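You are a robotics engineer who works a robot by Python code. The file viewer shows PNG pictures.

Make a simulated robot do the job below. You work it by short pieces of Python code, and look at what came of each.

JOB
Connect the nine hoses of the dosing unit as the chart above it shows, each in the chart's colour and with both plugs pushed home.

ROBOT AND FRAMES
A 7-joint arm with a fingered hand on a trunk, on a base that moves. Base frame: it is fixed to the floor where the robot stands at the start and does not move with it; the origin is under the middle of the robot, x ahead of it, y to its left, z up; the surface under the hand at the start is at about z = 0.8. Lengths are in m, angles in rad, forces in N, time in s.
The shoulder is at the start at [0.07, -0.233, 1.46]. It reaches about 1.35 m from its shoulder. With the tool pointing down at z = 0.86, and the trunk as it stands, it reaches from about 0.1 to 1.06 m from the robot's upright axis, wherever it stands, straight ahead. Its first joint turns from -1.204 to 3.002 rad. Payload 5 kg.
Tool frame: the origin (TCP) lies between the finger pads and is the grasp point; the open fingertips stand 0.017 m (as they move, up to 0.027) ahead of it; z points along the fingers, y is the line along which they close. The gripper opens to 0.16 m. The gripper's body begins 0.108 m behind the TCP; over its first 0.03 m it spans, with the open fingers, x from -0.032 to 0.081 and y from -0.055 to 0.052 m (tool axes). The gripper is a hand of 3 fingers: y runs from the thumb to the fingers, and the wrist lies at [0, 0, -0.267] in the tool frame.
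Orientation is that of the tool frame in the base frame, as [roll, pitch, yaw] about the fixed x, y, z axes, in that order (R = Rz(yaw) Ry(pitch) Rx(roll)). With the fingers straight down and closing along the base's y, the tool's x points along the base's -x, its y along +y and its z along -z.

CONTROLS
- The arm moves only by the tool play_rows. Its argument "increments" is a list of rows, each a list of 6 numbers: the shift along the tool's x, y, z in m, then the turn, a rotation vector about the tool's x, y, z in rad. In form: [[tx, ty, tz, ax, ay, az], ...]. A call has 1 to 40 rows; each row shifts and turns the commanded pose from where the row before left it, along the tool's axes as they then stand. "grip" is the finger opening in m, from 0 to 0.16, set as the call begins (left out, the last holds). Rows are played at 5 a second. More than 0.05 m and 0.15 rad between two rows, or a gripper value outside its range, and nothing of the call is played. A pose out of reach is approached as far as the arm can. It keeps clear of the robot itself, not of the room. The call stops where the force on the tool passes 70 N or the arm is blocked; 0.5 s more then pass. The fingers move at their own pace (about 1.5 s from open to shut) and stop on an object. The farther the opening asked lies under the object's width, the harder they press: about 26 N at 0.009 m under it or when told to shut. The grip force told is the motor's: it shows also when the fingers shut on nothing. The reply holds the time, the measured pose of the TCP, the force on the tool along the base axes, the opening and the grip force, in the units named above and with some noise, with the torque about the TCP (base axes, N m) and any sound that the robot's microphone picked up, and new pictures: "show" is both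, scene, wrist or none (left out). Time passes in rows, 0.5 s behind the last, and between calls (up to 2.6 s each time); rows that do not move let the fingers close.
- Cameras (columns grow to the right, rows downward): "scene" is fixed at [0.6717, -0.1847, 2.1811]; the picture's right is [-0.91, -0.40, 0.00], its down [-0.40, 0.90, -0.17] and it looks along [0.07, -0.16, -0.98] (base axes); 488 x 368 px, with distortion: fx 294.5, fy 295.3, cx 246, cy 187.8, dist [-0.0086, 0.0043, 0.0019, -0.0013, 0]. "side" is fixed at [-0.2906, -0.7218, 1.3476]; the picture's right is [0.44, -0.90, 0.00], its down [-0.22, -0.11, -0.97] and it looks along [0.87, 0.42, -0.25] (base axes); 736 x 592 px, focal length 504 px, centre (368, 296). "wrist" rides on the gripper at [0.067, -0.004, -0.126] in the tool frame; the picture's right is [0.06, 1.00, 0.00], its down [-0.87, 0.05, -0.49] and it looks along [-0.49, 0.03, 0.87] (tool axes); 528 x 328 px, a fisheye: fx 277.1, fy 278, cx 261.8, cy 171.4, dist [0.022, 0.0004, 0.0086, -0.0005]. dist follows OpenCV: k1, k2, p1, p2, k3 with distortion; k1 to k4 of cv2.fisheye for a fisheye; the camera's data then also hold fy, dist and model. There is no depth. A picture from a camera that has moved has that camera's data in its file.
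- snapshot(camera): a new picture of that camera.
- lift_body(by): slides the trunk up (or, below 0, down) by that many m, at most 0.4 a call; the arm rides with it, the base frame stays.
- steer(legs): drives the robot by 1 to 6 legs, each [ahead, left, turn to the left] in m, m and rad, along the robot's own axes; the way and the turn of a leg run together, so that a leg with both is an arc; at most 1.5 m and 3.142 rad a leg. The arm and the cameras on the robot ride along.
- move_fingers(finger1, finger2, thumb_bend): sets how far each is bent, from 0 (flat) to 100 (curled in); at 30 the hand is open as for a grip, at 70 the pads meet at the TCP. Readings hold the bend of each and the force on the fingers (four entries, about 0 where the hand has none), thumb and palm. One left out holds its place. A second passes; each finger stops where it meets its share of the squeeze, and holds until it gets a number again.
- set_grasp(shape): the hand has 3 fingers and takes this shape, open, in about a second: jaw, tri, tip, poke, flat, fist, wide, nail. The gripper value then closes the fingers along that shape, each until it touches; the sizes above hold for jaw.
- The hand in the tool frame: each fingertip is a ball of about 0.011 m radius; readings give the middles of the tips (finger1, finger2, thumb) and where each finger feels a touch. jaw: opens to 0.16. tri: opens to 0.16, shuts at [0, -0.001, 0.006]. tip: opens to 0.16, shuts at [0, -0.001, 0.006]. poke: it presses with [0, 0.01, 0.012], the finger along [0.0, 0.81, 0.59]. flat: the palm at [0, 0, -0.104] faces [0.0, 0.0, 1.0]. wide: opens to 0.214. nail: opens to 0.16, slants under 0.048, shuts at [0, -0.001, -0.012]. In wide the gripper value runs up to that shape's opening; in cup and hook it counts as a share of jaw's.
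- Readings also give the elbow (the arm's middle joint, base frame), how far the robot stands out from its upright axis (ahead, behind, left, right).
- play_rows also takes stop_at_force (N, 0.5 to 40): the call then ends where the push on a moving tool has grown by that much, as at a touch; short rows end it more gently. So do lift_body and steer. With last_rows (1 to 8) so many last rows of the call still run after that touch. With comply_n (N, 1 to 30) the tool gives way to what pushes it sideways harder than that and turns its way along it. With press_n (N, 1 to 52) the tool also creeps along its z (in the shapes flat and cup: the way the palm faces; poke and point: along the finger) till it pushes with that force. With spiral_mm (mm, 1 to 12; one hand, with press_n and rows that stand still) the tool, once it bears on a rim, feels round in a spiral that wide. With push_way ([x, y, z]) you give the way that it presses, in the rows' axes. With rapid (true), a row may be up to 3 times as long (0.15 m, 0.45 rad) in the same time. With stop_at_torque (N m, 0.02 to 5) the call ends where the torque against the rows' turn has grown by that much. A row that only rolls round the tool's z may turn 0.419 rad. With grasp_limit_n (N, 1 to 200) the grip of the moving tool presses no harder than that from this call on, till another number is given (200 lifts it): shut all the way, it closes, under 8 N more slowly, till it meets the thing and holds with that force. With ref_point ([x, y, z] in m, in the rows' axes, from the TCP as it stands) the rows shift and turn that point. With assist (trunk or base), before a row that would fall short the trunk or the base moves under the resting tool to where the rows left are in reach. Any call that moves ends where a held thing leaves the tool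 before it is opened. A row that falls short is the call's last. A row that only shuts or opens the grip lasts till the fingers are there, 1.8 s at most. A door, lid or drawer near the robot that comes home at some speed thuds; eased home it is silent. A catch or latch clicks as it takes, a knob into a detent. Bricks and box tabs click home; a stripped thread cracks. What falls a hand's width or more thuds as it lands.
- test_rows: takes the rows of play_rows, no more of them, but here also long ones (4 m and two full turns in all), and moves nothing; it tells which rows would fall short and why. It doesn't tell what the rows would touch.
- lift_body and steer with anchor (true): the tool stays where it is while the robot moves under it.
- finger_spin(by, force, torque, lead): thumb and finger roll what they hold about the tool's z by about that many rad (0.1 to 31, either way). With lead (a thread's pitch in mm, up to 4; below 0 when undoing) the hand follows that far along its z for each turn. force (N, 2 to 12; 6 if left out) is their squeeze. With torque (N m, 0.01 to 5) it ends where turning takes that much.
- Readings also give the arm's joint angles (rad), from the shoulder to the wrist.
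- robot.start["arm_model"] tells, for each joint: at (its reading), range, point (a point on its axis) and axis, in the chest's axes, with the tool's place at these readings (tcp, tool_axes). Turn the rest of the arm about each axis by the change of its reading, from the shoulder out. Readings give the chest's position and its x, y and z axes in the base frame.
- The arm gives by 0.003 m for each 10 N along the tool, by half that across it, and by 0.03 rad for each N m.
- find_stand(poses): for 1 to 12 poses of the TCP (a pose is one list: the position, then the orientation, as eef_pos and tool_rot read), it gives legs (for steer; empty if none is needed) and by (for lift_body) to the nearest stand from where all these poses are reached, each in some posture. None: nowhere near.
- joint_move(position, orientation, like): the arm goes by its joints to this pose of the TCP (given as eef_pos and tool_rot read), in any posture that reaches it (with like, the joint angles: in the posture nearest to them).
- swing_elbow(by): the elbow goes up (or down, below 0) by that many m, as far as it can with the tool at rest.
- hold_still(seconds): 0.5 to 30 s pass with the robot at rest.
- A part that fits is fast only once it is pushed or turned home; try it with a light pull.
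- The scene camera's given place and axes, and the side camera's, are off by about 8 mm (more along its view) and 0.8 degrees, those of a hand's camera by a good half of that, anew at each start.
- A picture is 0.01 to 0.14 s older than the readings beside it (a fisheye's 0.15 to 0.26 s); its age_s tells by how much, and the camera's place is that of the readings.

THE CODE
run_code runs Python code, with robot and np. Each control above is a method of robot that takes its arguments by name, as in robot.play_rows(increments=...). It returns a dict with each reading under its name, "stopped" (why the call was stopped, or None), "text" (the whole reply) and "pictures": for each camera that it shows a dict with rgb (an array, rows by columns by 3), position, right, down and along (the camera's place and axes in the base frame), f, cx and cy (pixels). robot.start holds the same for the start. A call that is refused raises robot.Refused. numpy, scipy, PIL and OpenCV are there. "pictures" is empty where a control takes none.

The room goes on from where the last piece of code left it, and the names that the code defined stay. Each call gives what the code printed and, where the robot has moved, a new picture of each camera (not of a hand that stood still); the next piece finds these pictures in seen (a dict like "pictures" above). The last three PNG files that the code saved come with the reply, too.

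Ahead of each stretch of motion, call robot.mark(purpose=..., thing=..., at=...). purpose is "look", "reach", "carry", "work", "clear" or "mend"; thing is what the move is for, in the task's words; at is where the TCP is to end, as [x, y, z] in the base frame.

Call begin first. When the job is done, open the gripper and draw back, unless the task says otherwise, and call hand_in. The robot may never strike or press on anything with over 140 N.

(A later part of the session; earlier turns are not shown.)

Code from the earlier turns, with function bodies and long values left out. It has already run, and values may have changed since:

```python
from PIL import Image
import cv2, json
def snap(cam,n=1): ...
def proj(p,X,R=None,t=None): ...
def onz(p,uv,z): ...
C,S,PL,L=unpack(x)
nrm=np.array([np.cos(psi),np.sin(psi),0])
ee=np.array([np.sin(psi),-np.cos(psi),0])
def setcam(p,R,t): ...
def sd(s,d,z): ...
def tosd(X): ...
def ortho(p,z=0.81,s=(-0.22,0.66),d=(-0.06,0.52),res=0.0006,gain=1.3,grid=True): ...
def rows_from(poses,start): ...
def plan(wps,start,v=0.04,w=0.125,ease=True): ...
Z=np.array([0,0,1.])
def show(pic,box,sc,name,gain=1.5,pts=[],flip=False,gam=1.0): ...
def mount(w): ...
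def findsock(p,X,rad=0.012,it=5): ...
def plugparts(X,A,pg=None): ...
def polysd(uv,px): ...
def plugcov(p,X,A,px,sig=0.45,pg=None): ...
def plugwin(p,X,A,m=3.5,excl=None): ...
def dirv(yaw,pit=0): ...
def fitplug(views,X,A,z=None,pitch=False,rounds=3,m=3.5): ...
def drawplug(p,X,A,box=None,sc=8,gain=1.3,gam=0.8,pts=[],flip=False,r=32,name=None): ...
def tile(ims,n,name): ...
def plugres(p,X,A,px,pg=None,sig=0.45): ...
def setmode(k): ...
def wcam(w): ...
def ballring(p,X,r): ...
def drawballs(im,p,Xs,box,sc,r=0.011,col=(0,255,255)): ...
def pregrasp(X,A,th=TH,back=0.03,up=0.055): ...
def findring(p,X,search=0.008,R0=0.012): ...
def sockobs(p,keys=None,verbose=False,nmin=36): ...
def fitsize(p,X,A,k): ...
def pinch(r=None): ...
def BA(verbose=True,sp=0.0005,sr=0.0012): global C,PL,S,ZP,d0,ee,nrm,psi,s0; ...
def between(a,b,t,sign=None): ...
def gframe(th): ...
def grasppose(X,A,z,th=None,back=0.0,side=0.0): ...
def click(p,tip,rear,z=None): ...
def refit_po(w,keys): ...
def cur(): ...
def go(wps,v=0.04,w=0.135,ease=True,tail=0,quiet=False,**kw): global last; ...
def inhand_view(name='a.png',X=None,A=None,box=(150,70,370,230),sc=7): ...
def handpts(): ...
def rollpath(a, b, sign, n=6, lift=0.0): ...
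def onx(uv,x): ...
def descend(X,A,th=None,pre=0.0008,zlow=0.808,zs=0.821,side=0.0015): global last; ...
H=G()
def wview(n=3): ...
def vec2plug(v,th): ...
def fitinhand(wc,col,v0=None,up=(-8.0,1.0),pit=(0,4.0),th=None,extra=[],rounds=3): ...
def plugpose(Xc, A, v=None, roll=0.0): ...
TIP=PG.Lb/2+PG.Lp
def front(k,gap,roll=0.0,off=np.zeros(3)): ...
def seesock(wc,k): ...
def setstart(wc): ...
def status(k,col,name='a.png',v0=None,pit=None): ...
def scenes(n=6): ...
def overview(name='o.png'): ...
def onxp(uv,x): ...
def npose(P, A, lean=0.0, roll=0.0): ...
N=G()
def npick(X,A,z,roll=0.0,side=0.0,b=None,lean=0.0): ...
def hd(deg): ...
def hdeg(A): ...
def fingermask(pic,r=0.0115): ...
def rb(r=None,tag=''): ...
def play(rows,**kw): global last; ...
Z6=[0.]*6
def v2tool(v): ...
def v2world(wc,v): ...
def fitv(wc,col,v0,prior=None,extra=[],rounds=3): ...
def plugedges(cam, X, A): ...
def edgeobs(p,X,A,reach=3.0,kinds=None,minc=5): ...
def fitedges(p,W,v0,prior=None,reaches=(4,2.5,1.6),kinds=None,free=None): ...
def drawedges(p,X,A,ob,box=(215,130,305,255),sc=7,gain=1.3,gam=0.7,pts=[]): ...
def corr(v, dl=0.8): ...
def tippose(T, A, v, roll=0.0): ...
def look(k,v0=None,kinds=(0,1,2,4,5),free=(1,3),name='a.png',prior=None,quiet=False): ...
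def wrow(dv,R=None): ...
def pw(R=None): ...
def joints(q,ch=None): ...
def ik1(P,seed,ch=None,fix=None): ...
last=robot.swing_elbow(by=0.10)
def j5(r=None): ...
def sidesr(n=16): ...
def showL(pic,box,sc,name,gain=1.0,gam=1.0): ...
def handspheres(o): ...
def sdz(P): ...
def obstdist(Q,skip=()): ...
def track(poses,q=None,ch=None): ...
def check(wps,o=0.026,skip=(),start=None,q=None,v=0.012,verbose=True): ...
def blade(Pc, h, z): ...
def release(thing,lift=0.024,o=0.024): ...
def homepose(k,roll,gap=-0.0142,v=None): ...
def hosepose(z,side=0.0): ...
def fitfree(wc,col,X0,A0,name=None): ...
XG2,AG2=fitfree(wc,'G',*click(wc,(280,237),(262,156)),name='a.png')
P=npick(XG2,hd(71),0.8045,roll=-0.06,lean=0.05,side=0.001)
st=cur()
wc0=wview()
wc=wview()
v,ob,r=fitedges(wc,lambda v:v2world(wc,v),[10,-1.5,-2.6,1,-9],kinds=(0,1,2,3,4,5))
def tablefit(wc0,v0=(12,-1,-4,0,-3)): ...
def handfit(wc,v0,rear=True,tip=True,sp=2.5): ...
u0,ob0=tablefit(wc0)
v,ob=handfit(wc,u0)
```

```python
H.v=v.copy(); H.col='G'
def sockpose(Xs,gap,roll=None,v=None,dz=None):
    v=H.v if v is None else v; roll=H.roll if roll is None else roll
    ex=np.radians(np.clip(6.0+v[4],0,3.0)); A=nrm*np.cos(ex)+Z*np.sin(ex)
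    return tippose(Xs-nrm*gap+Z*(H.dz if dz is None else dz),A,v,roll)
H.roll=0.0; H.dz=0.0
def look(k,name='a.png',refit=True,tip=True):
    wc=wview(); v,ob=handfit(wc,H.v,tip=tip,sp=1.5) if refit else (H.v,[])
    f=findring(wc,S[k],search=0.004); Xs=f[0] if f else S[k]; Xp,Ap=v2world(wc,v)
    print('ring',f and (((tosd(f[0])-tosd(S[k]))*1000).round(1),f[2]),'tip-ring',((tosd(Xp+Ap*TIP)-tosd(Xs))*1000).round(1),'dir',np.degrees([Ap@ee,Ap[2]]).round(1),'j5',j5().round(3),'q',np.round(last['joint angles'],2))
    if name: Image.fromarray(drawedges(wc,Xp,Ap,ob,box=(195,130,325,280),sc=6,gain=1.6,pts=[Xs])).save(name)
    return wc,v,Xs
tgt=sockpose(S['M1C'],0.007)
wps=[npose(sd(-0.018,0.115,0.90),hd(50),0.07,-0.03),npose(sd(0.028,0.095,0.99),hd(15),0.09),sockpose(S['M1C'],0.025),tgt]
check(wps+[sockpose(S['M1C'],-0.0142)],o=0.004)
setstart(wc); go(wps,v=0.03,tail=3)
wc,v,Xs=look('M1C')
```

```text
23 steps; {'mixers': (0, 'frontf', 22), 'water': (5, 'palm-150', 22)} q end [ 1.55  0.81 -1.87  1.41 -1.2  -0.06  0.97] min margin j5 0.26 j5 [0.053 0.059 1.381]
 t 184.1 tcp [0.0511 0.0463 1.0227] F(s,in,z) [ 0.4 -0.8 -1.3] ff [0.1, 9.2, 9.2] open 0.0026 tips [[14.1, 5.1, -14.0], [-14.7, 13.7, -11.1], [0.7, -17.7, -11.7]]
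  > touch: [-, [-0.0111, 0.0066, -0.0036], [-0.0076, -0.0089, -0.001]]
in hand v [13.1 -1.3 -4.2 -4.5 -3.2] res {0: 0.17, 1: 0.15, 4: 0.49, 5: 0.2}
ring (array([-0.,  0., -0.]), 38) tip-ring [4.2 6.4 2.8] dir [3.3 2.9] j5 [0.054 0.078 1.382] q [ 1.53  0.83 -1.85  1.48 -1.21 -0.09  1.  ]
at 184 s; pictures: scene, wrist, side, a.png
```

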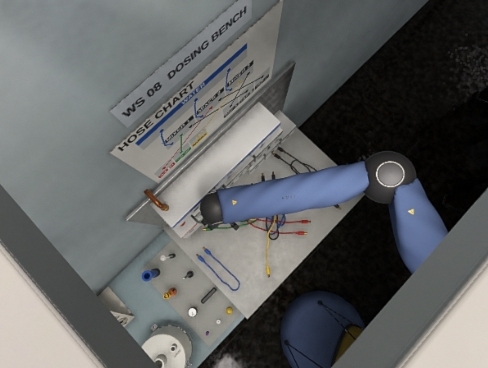

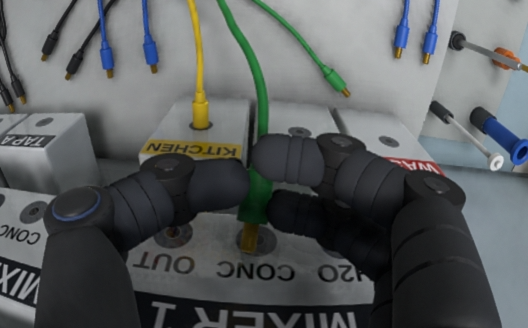

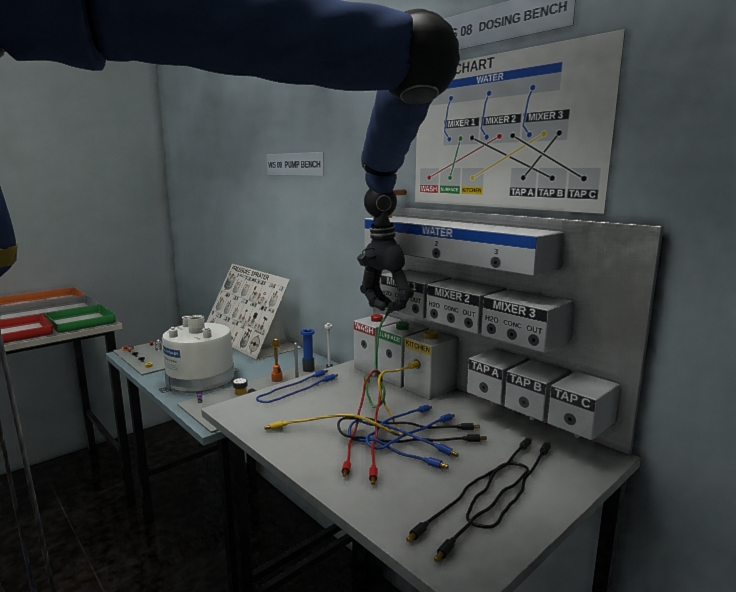

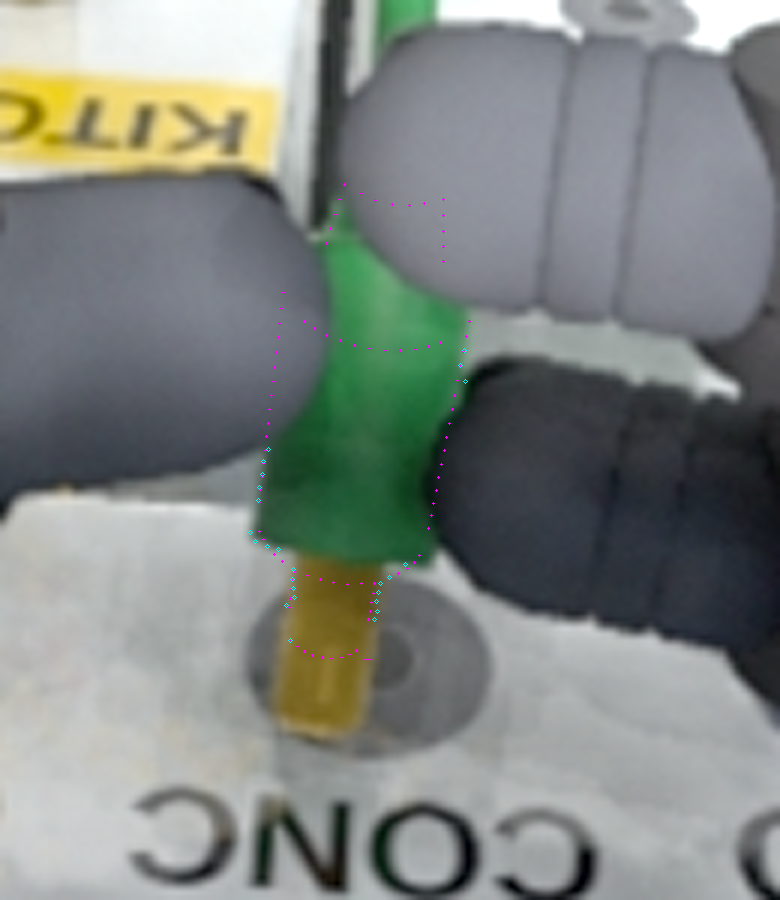

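```python
sv=sidesr(16); scv=setcam(snap('scene',12),*C['scene'])
showL(sv,(325,285,475,475),7,'a.png',1.5,0.85)
show(wc,(0,0,528,180),2.6,'b.png',1.1,gam=0.9);
v,ob,r=fitedges(wc,lambda v:v2world(wc,v),[11,-1.5,-4,-4,35],kinds=(0,1,2,4,5),prior={2:(-4,2)},reaches=(6,3,1.6)); print(v.round(1),np.median(np.abs(r)))
Image.fromarray(drawedges(wc,*v2world(wc,v),ob,box=(195,130,325,280),sc=6,gain=1.6)).save('c.png')
```

```text
[11.7 -0.9 -5.5 -7.6 42.4] 0.3602626547605853
at 184 s; pictures: a.png, b.png, c.png
```

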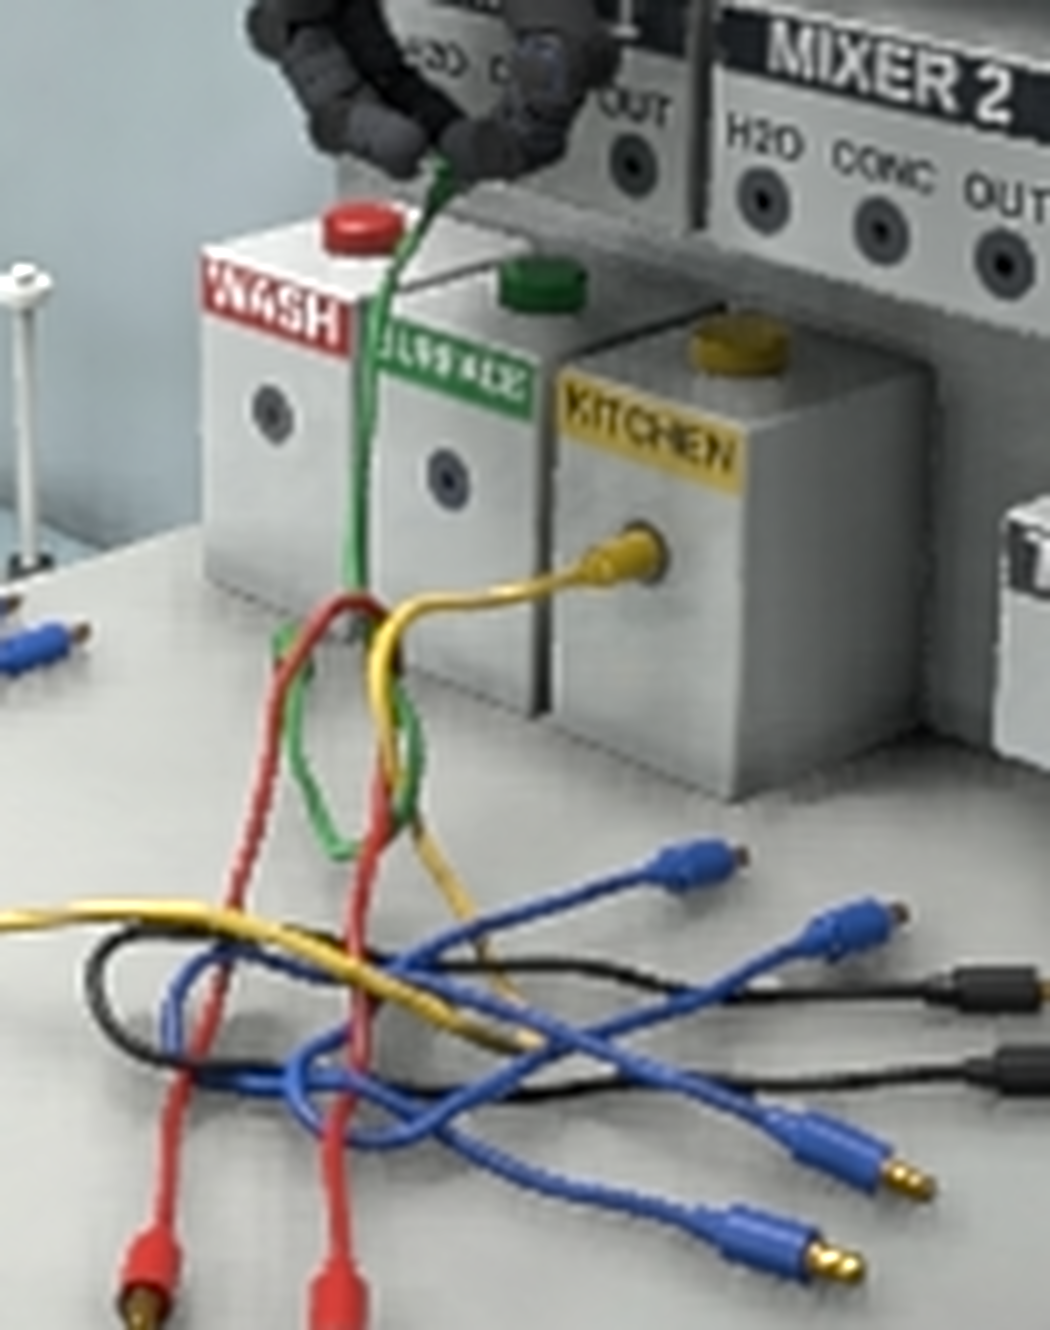

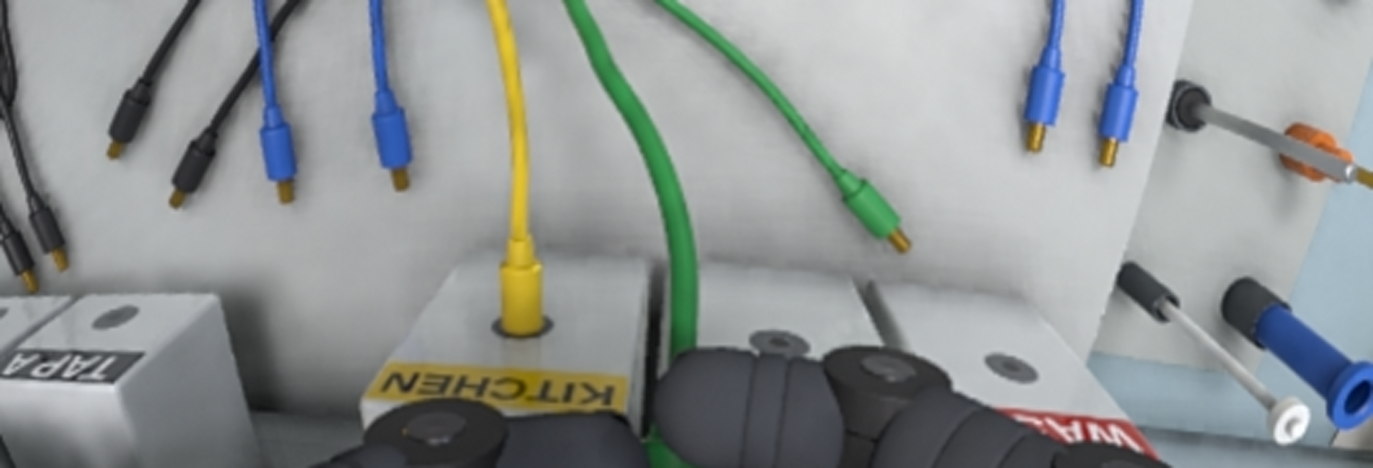

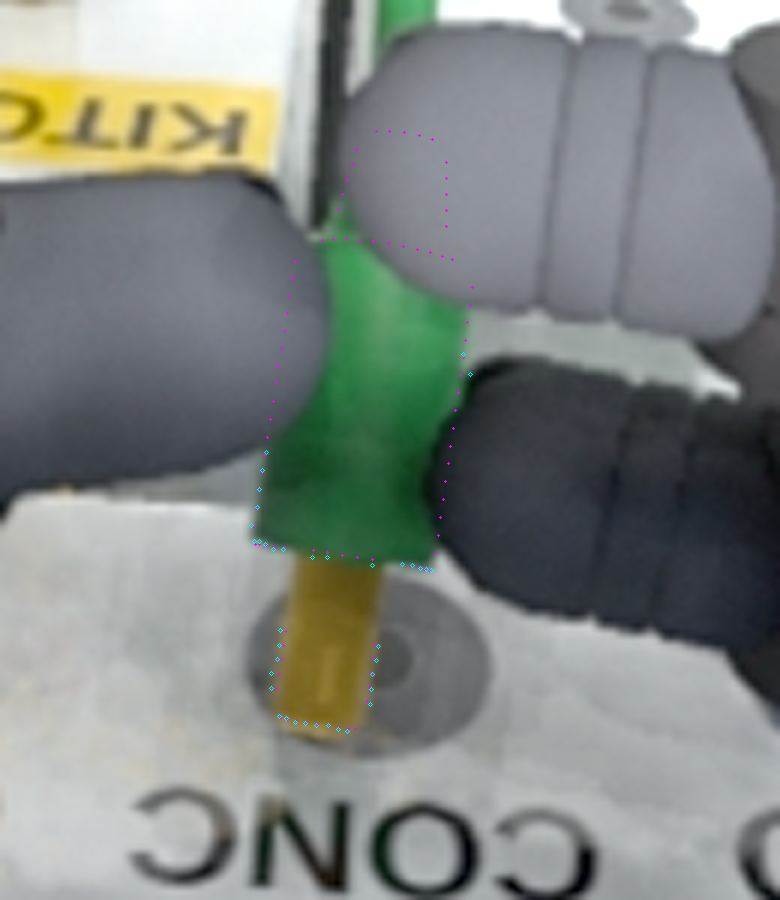

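```python
Pk=npose(sd(-0.035,0.165,0.8155),hd(98),-0.33)
wps=[npose(sd(0.025,0.062,1.052),hd(12),0.12),npose(sd(-0.005,0.105,1.01),hd(40),0.02),npose(sd(-0.035,0.15,0.90),hd(80),-0.2),(Pk[0]+Z*0.015,Pk[1]),Pk]
check(wps,o=0.004)
robot.mark(purpose='mend',thing='green plug that turned in the fingers, laid down',at=[float(v) for v in Pk[0]])
setstart(wc); go(wps,v=0.028,tail=2)
wc=wview(); show(wc,(0,0,528,328),2.4,'a.png',1.2,gam=0.8);
```

```text
27 steps; {'mixers': (25, 'frontf', 0), 'table': (11, 'frontf', 26)} q end [ 1.42  0.4  -2.21  1.32 -1.16 -0.1  -0.35] min margin j5 0.25 j5 [-0.149  0.172  1.158]
 t 186.1 tcp [-0.0007  0.0978  1.0218] F(s,in,z) [ 0.5 -0.1  0.1] ff [0.0, 0.0, 0.0] open 0.0001 tips [[14.6, 4.0, -13.1], [-14.4, 4.9, -14.1], [0.0, -8.1, -14.7]]
  > heard: thud
  > stopped in row 7: the held thing left the tool; the commanded pose is now the measured one
at 186 s; pictures: scene, wrist, side, a.png
```

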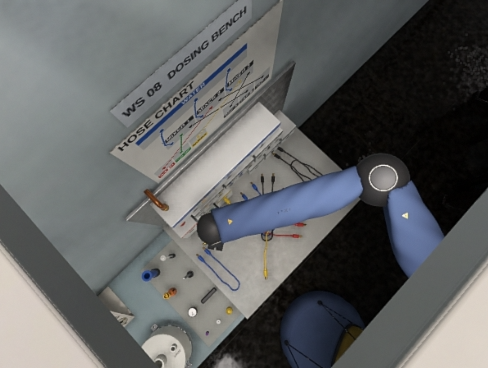

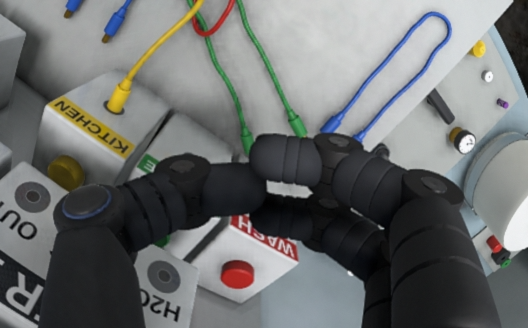

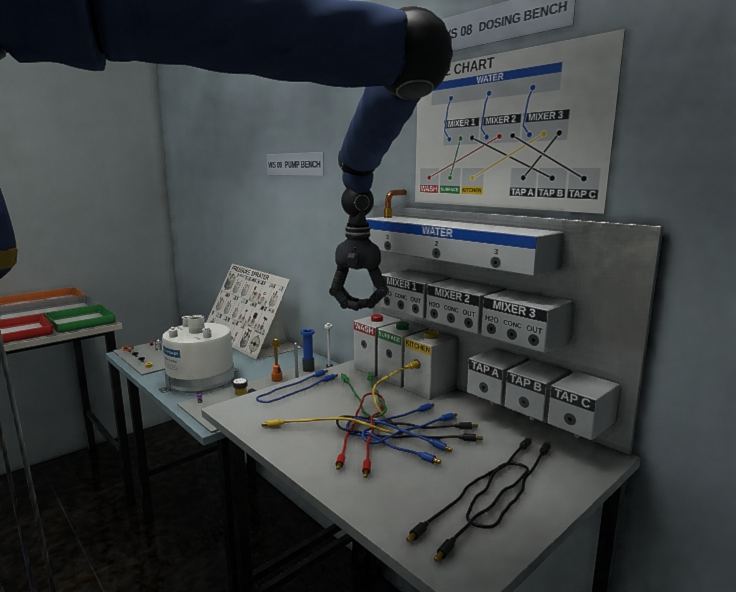

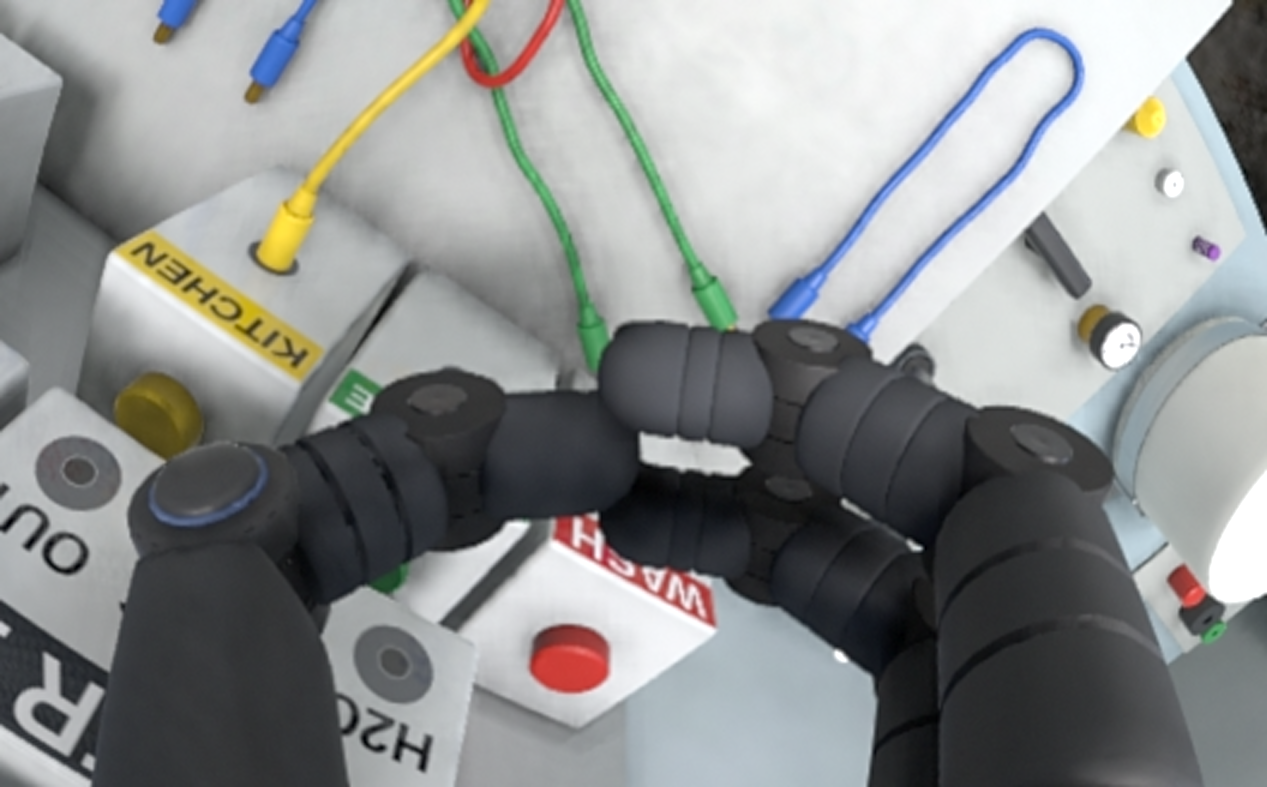

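```python
overview()
sv=sidesr(16); showL(sv,(320,350,470,485),8,'a.png',1.5,0.85)
Image.fromarray(ortho(wc,z=0.806,s=(-0.2,0.3),d=(0.0,0.26),res=0.0005)).save('c.png')
```

```text
at 186 s; pictures: o.png, a.png, c.png
```

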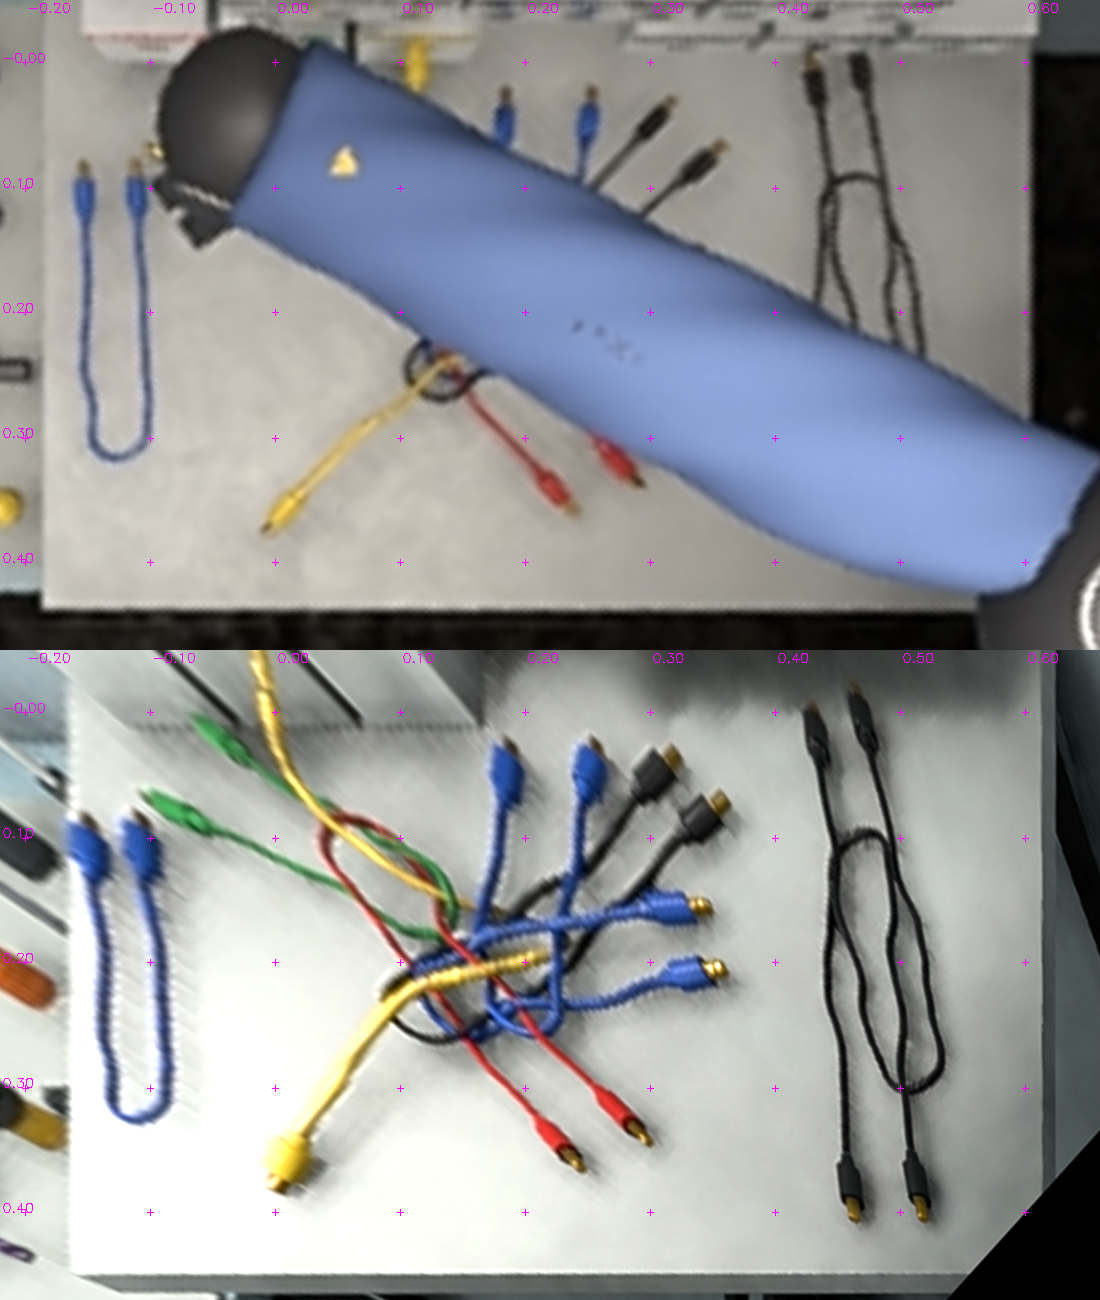

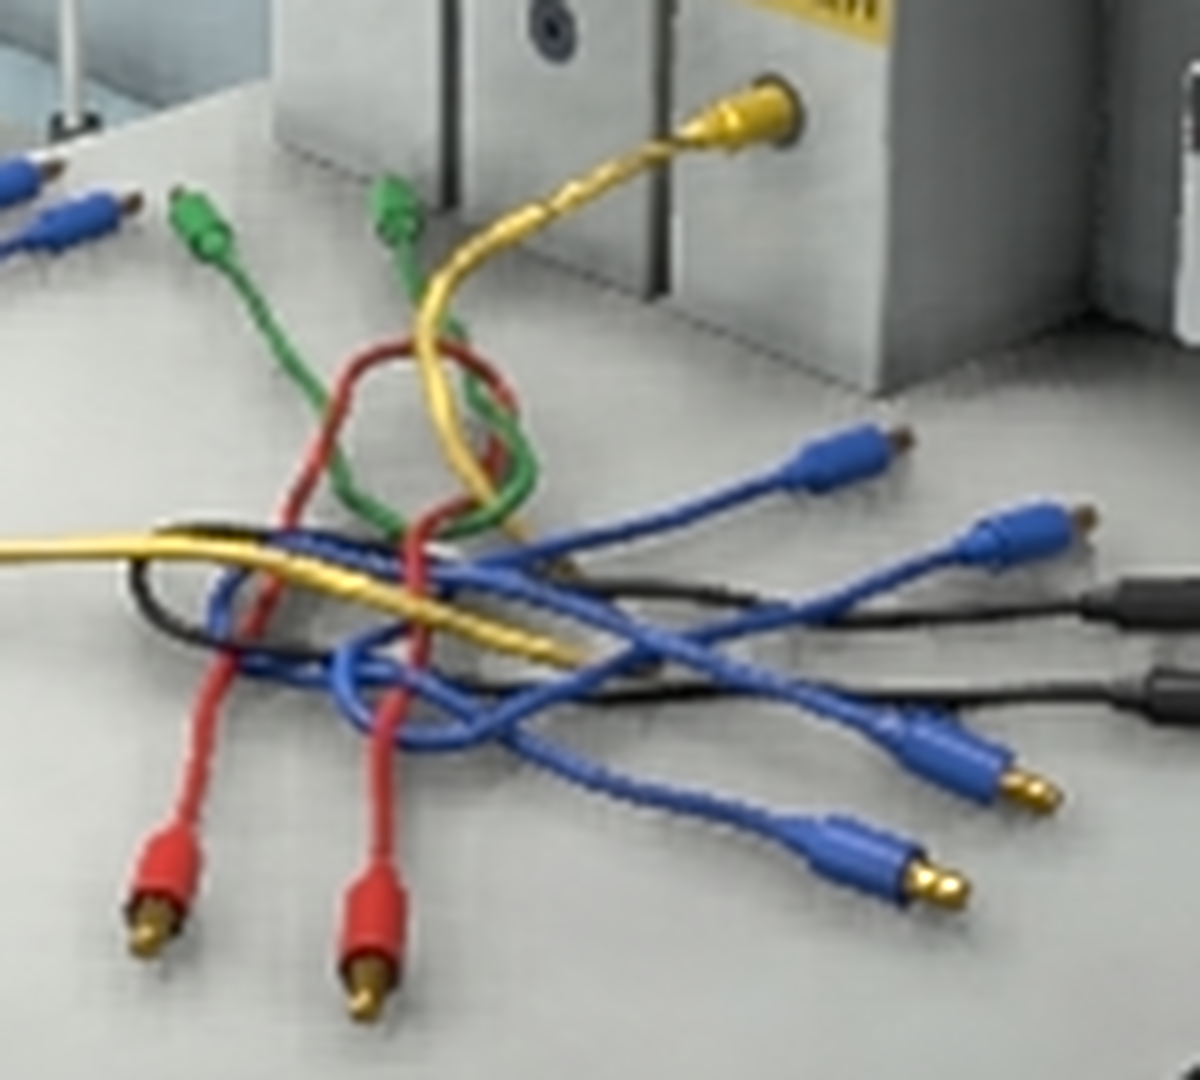

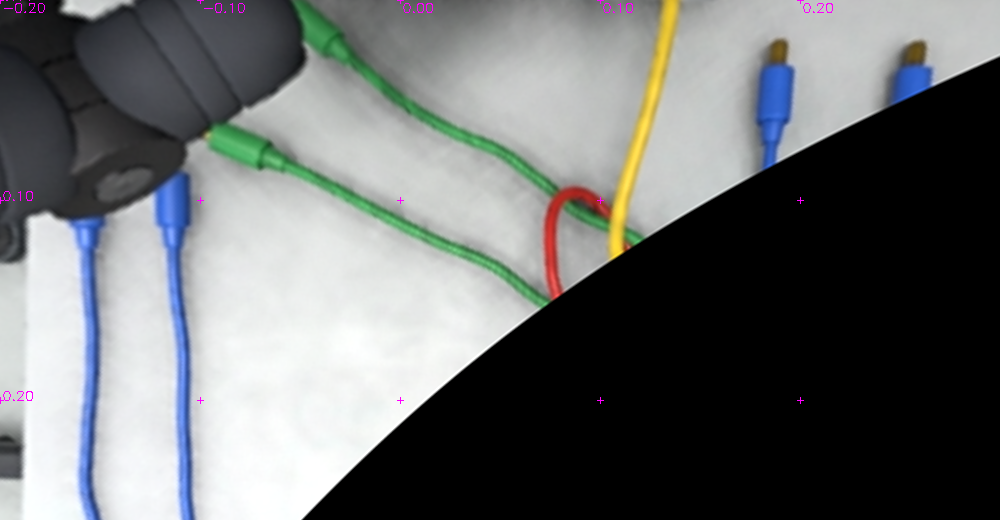

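```python
Pv=npose(sd(0.175,0.215,0.94),hd(0),0.0)
mid=npose(sd(0.08,0.17,0.995),hd(18),0.02)
check([mid,Pv],o=0.1)
robot.mark(purpose='look',thing='crossings of the tangled hoses',at=[float(v) for v in Pv[0]])
setstart(wc); go([mid,Pv],v=0.035,tail=3,grip=0.12,grasp_limit_n=20)
wc=wview(8); wtop=wc
showL(wc,(120,0,420,215),4.5,'a.png',1.25,0.85)
Image.fromarray(ortho(wc,z=0.81,s=(0.0,0.40),d=(0.02,0.34),res=0.0003)).save('c.png')
```

```text
20 steps; {} q end [ 1.44  1.1  -1.92  1.8  -1.13 -0.16  1.05] min margin j5 0.26 j5 [0.183 0.202 1.3  ]
 t 188.7 tcp [0.1734 0.2173 0.9402] F(s,in,z) [0.3 0.4 0.1] ff [0.0, 0.0, 0.0] open 0.1173 tips [[14.7, 70.9, 6.1], [-14.8, 70.5, 5.8], [0.4, -71.9, 4.6]]
at 189 s; pictures: scene, wrist, side, a.png, c.png
```

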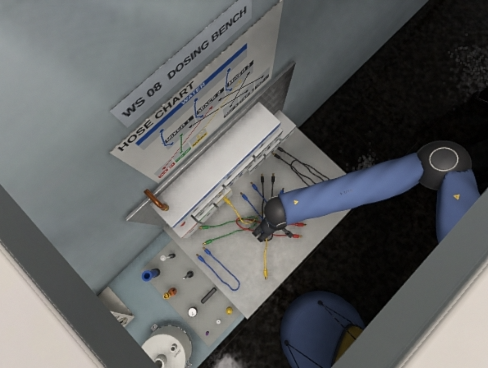

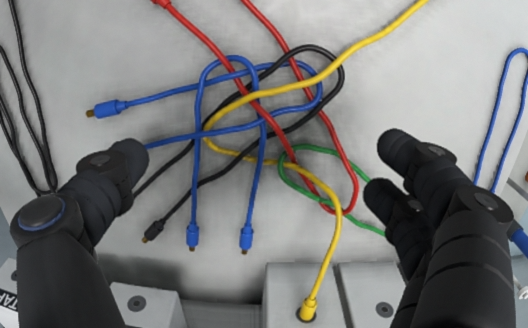

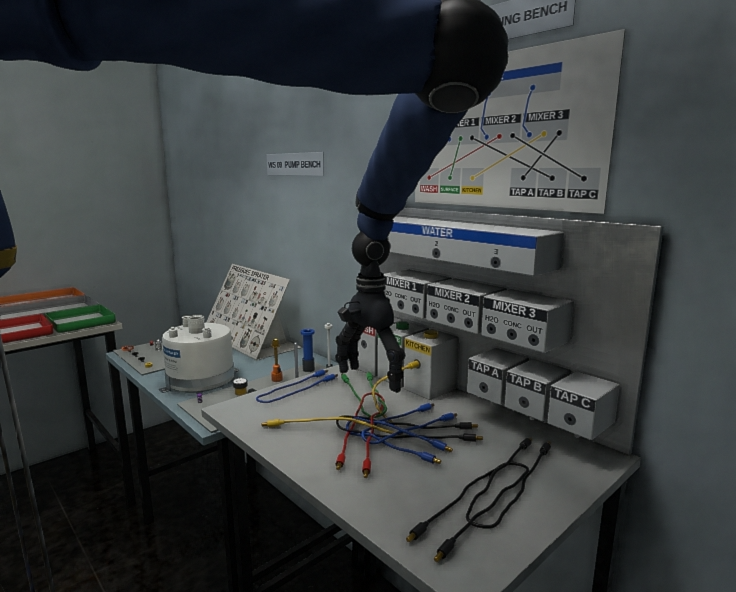

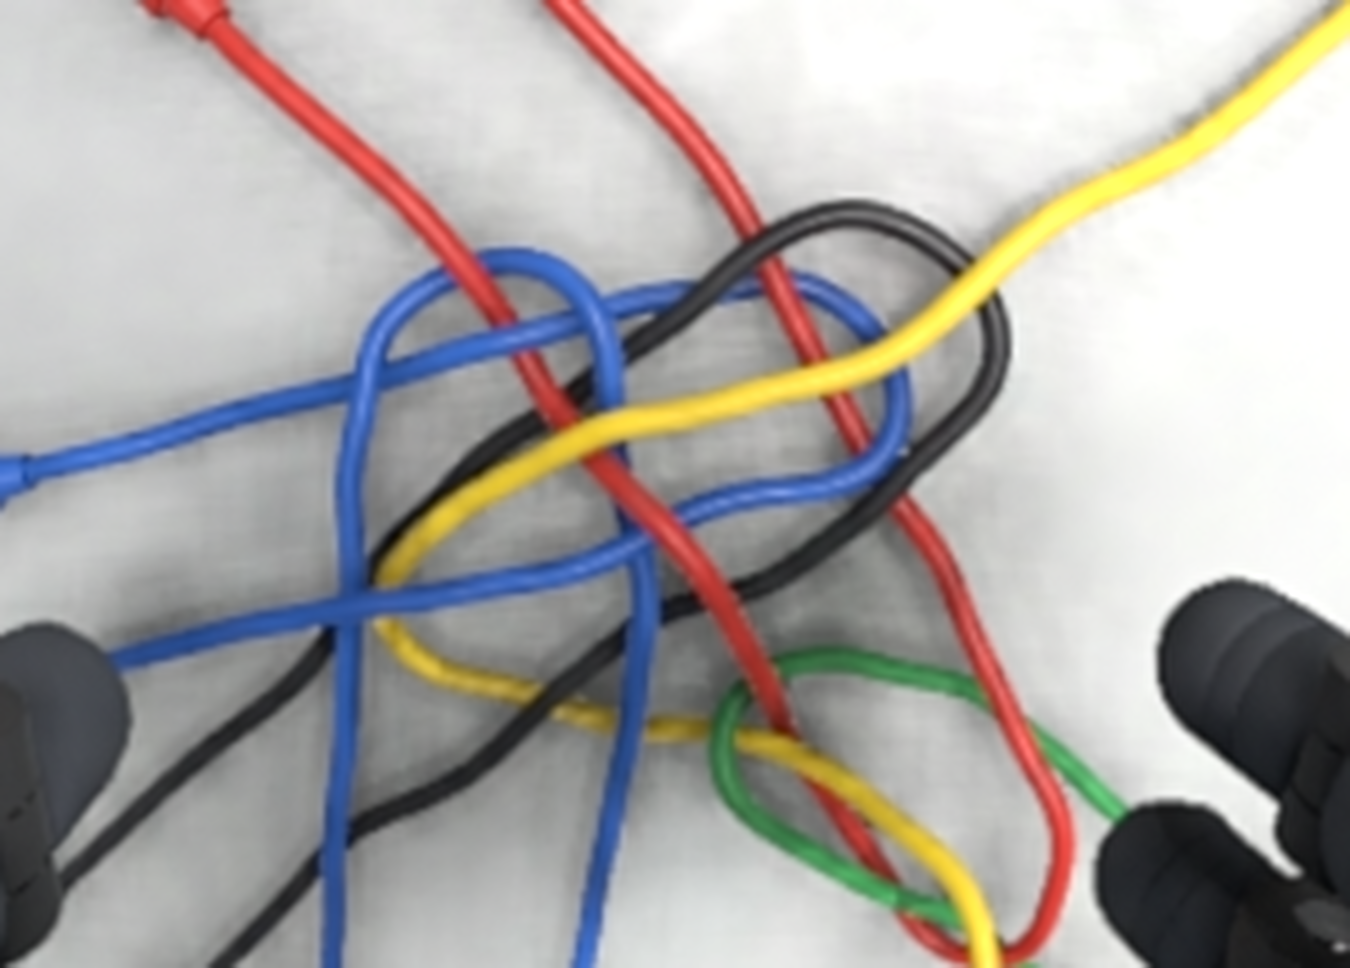

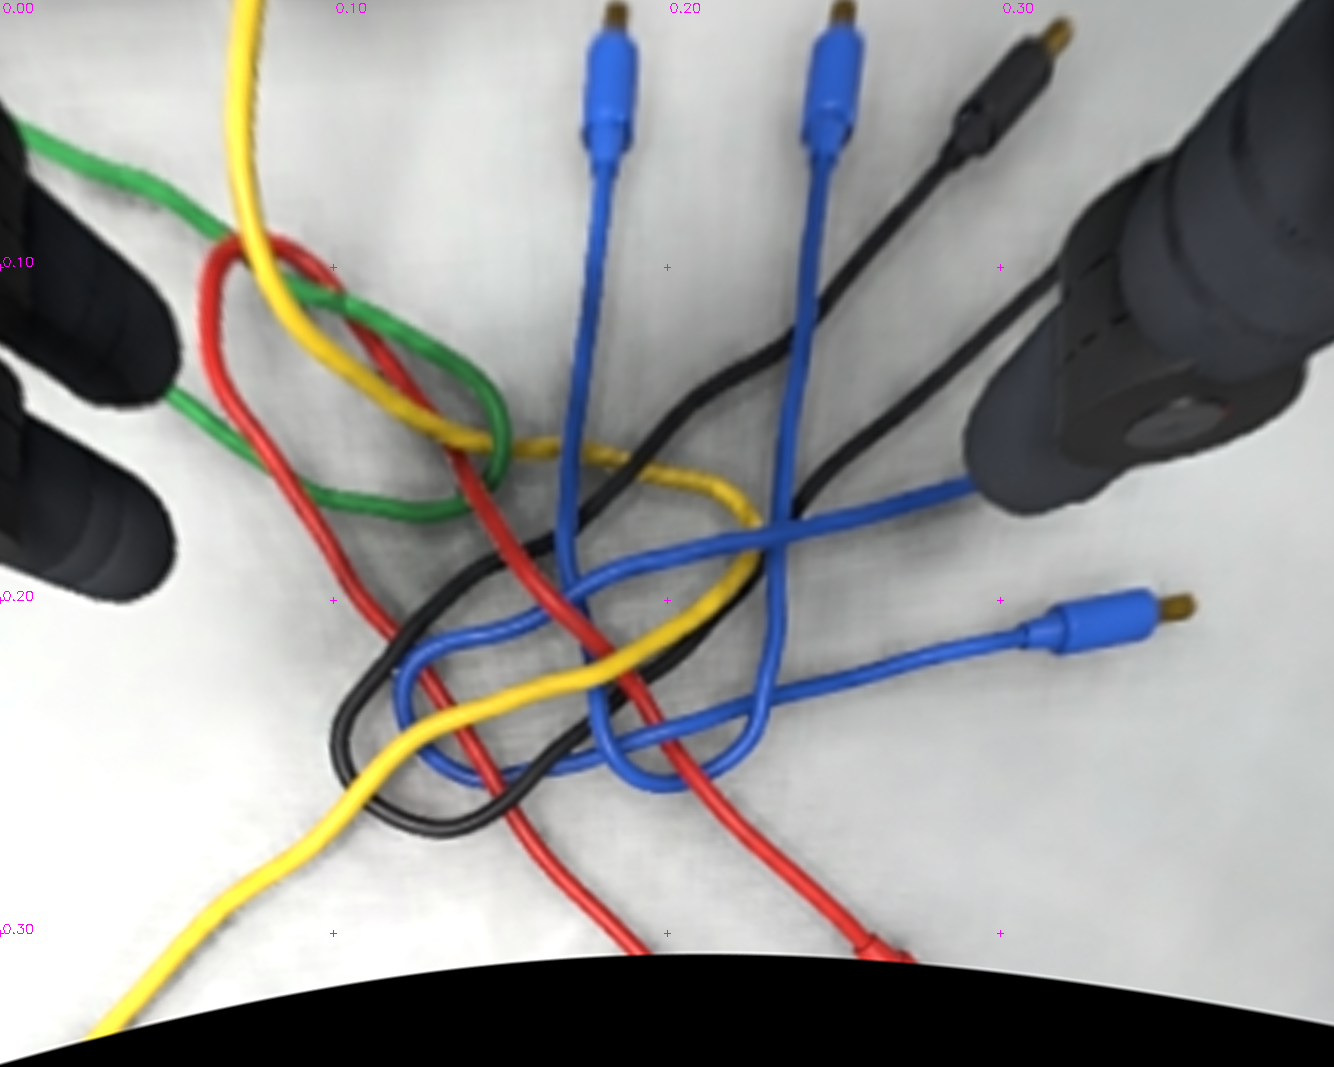

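```python
sv=sidesr(16)
def wpx(s,d,z=0.81): return proj(wtop,sd(s,d,z))[0]
def rayline(s,d,zs): return [onz(wtop,wpx(s,d),z) for z in zs]
cands={'B1b@B2b':(0.2285,0.230),'B1b mid':(0.2328,0.207),'B2b right':(0.255,0.225),'Ybight':(0.217,0.197),'R2@B2b':(0.2,0.238),'R2@B1':(0.208,0.253),'B2a@B1b':(0.234,0.181)}
box=np.array([345,405,415,455]); sc=18
im=showL(sv,box,sc,'a.png',1.6,0.85).copy()
for k,(s_,d_) in cands.items():
    for z in (0.803,0.808,0.813,0.818,0.823):
        uv=(proj(sv,onz(wtop,wpx(s_,d_),z))[0]-box[:2]+.5)*sc-.5; cv2.circle(im,tuple(np.round(uv).astype(int)),3,(255,0,255) if z!=0.813 else (0,255,0),-1)
    cv2.putText(im,k,tuple(np.round(uv+[4,-4]).astype(int)),0,0.5,(255,255,255),1)
Image.fromarray(im).save('a.png')
```

```text
at 189 s; pictures: a.png
```

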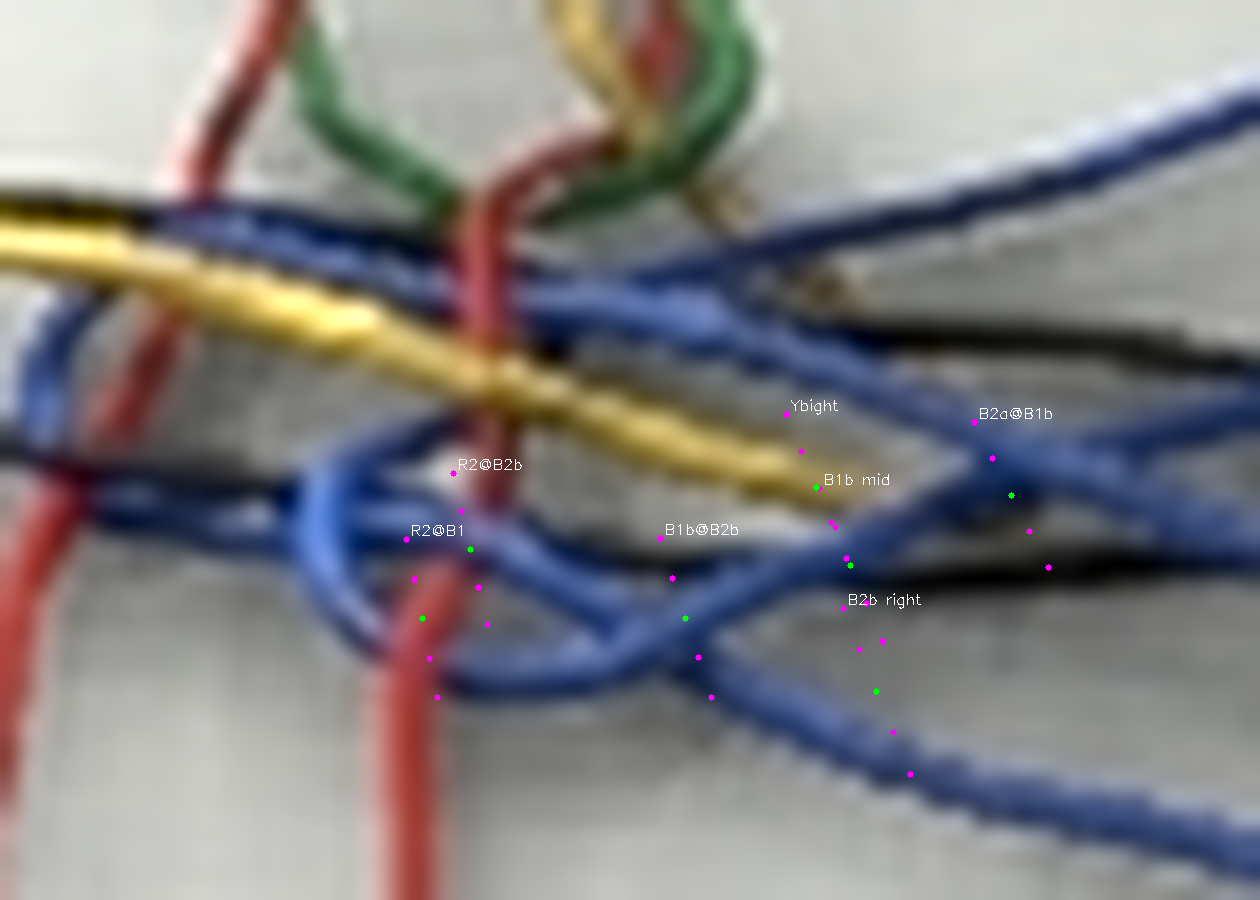

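```python
Ph=onz(wtop,wpx(0.2318,0.2145),0.8145); print(tosd(Ph))
def hp(z): return npose([Ph[0],Ph[1],z],hd(-9),0.0,0.19)
robot.mark(purpose='reach',thing='blue hose that locks the tangle',at=[float(v) for v in hp(0.811)[0]])
pre=hp(0.836); mid=between(cur(),pre,0.6); mid=(mid[0]+Z*0.012,mid[1])
setstart(wtop); go([mid,pre],v=0.018,tail=3,grip=0.013)
wc=wview(); show(wc,(150,40,390,240),5,'a.png',1.2,gam=0.8,pts=[Ph,Ph+hd(-9)*0.015,Ph-hd(-9)*0.015]);
```

```text
[0.2308 0.2157 0.8145]
 t 191.4 tcp [0.2304 0.2156 0.836 ] F(s,in,z) [-0.3  0.1 -0.1] ff [0.0, 0.0, 0.1] open 0.0132 tips [[14.5, 17.0, -11.4], [-15.7, 17.4, -11.7], [0.2, -19.1, -12.9]]
at 191 s; pictures: scene, wrist, side, a.png
```

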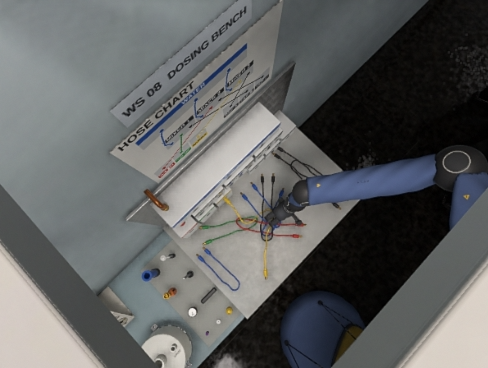

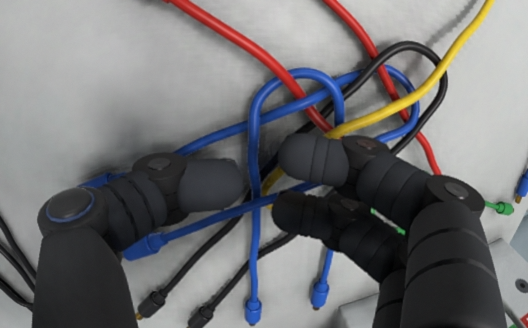

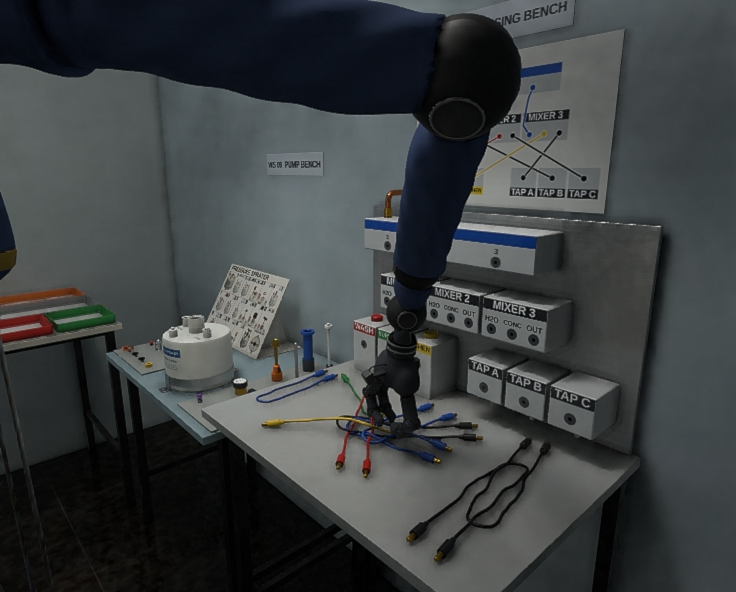

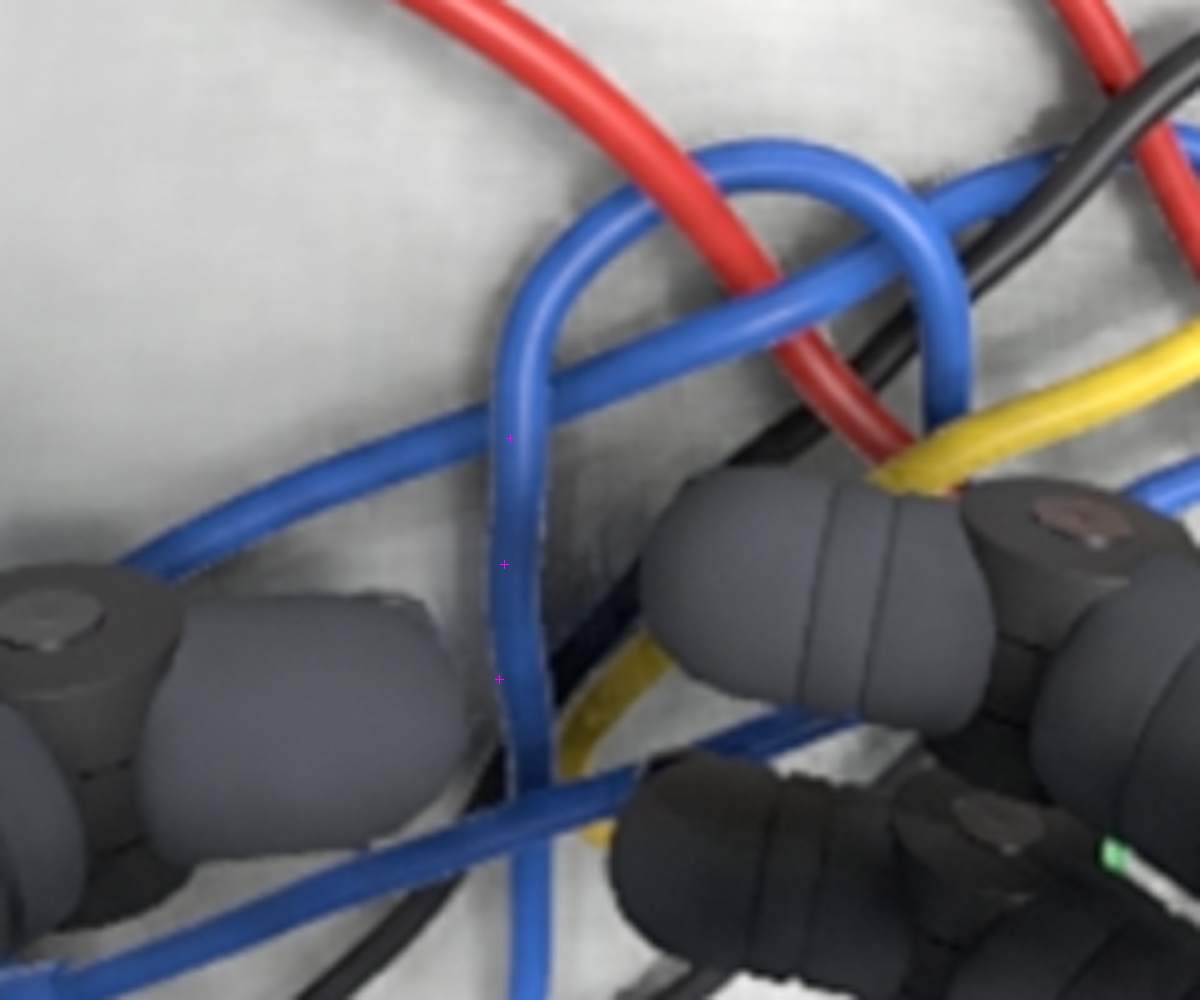

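```python
Ph2=Ph+np.cross(Z,hd(-6))*0.0018
def hp(z): return npose([Ph2[0],Ph2[1],z],hd(-6),0.0,0.19)
setstart(wc); go([hp(0.819)],v=0.01,quiet=True); go([hp(0.8105)],v=0.0025,ease=False,stop_at_force=2.0)
play([Z6],grip=0.0,grasp_limit_n=10)
wc=wview(); show(wc,(150,40,390,280),4.5,'a.png',1.2,gam=0.8);
```

```text
t 193.6 tcp [0.2282 0.2172 0.8103] F(s,in,z) [ 0.4 -0.1  0.6] ff [0.0, 0.0, 0.0] open 0.0127 tips [[14.5, 17.0, -11.4], [-15.7, 17.4, -11.7], [0.2, -19.1, -12.9]]
 t 194.7 tcp [0.2294 0.2165 0.8099] F(s,in,z) [-0.6 -0.1  1.6] ff [0.1, 0.0, 0.0] open 0.0 tips [[14.9, 8.1, -10.3], [-14.7, 9.3, -9.9], [-0.5, -12.2, -12.1]]
at 195 s; pictures: scene, wrist, side, a.png
```

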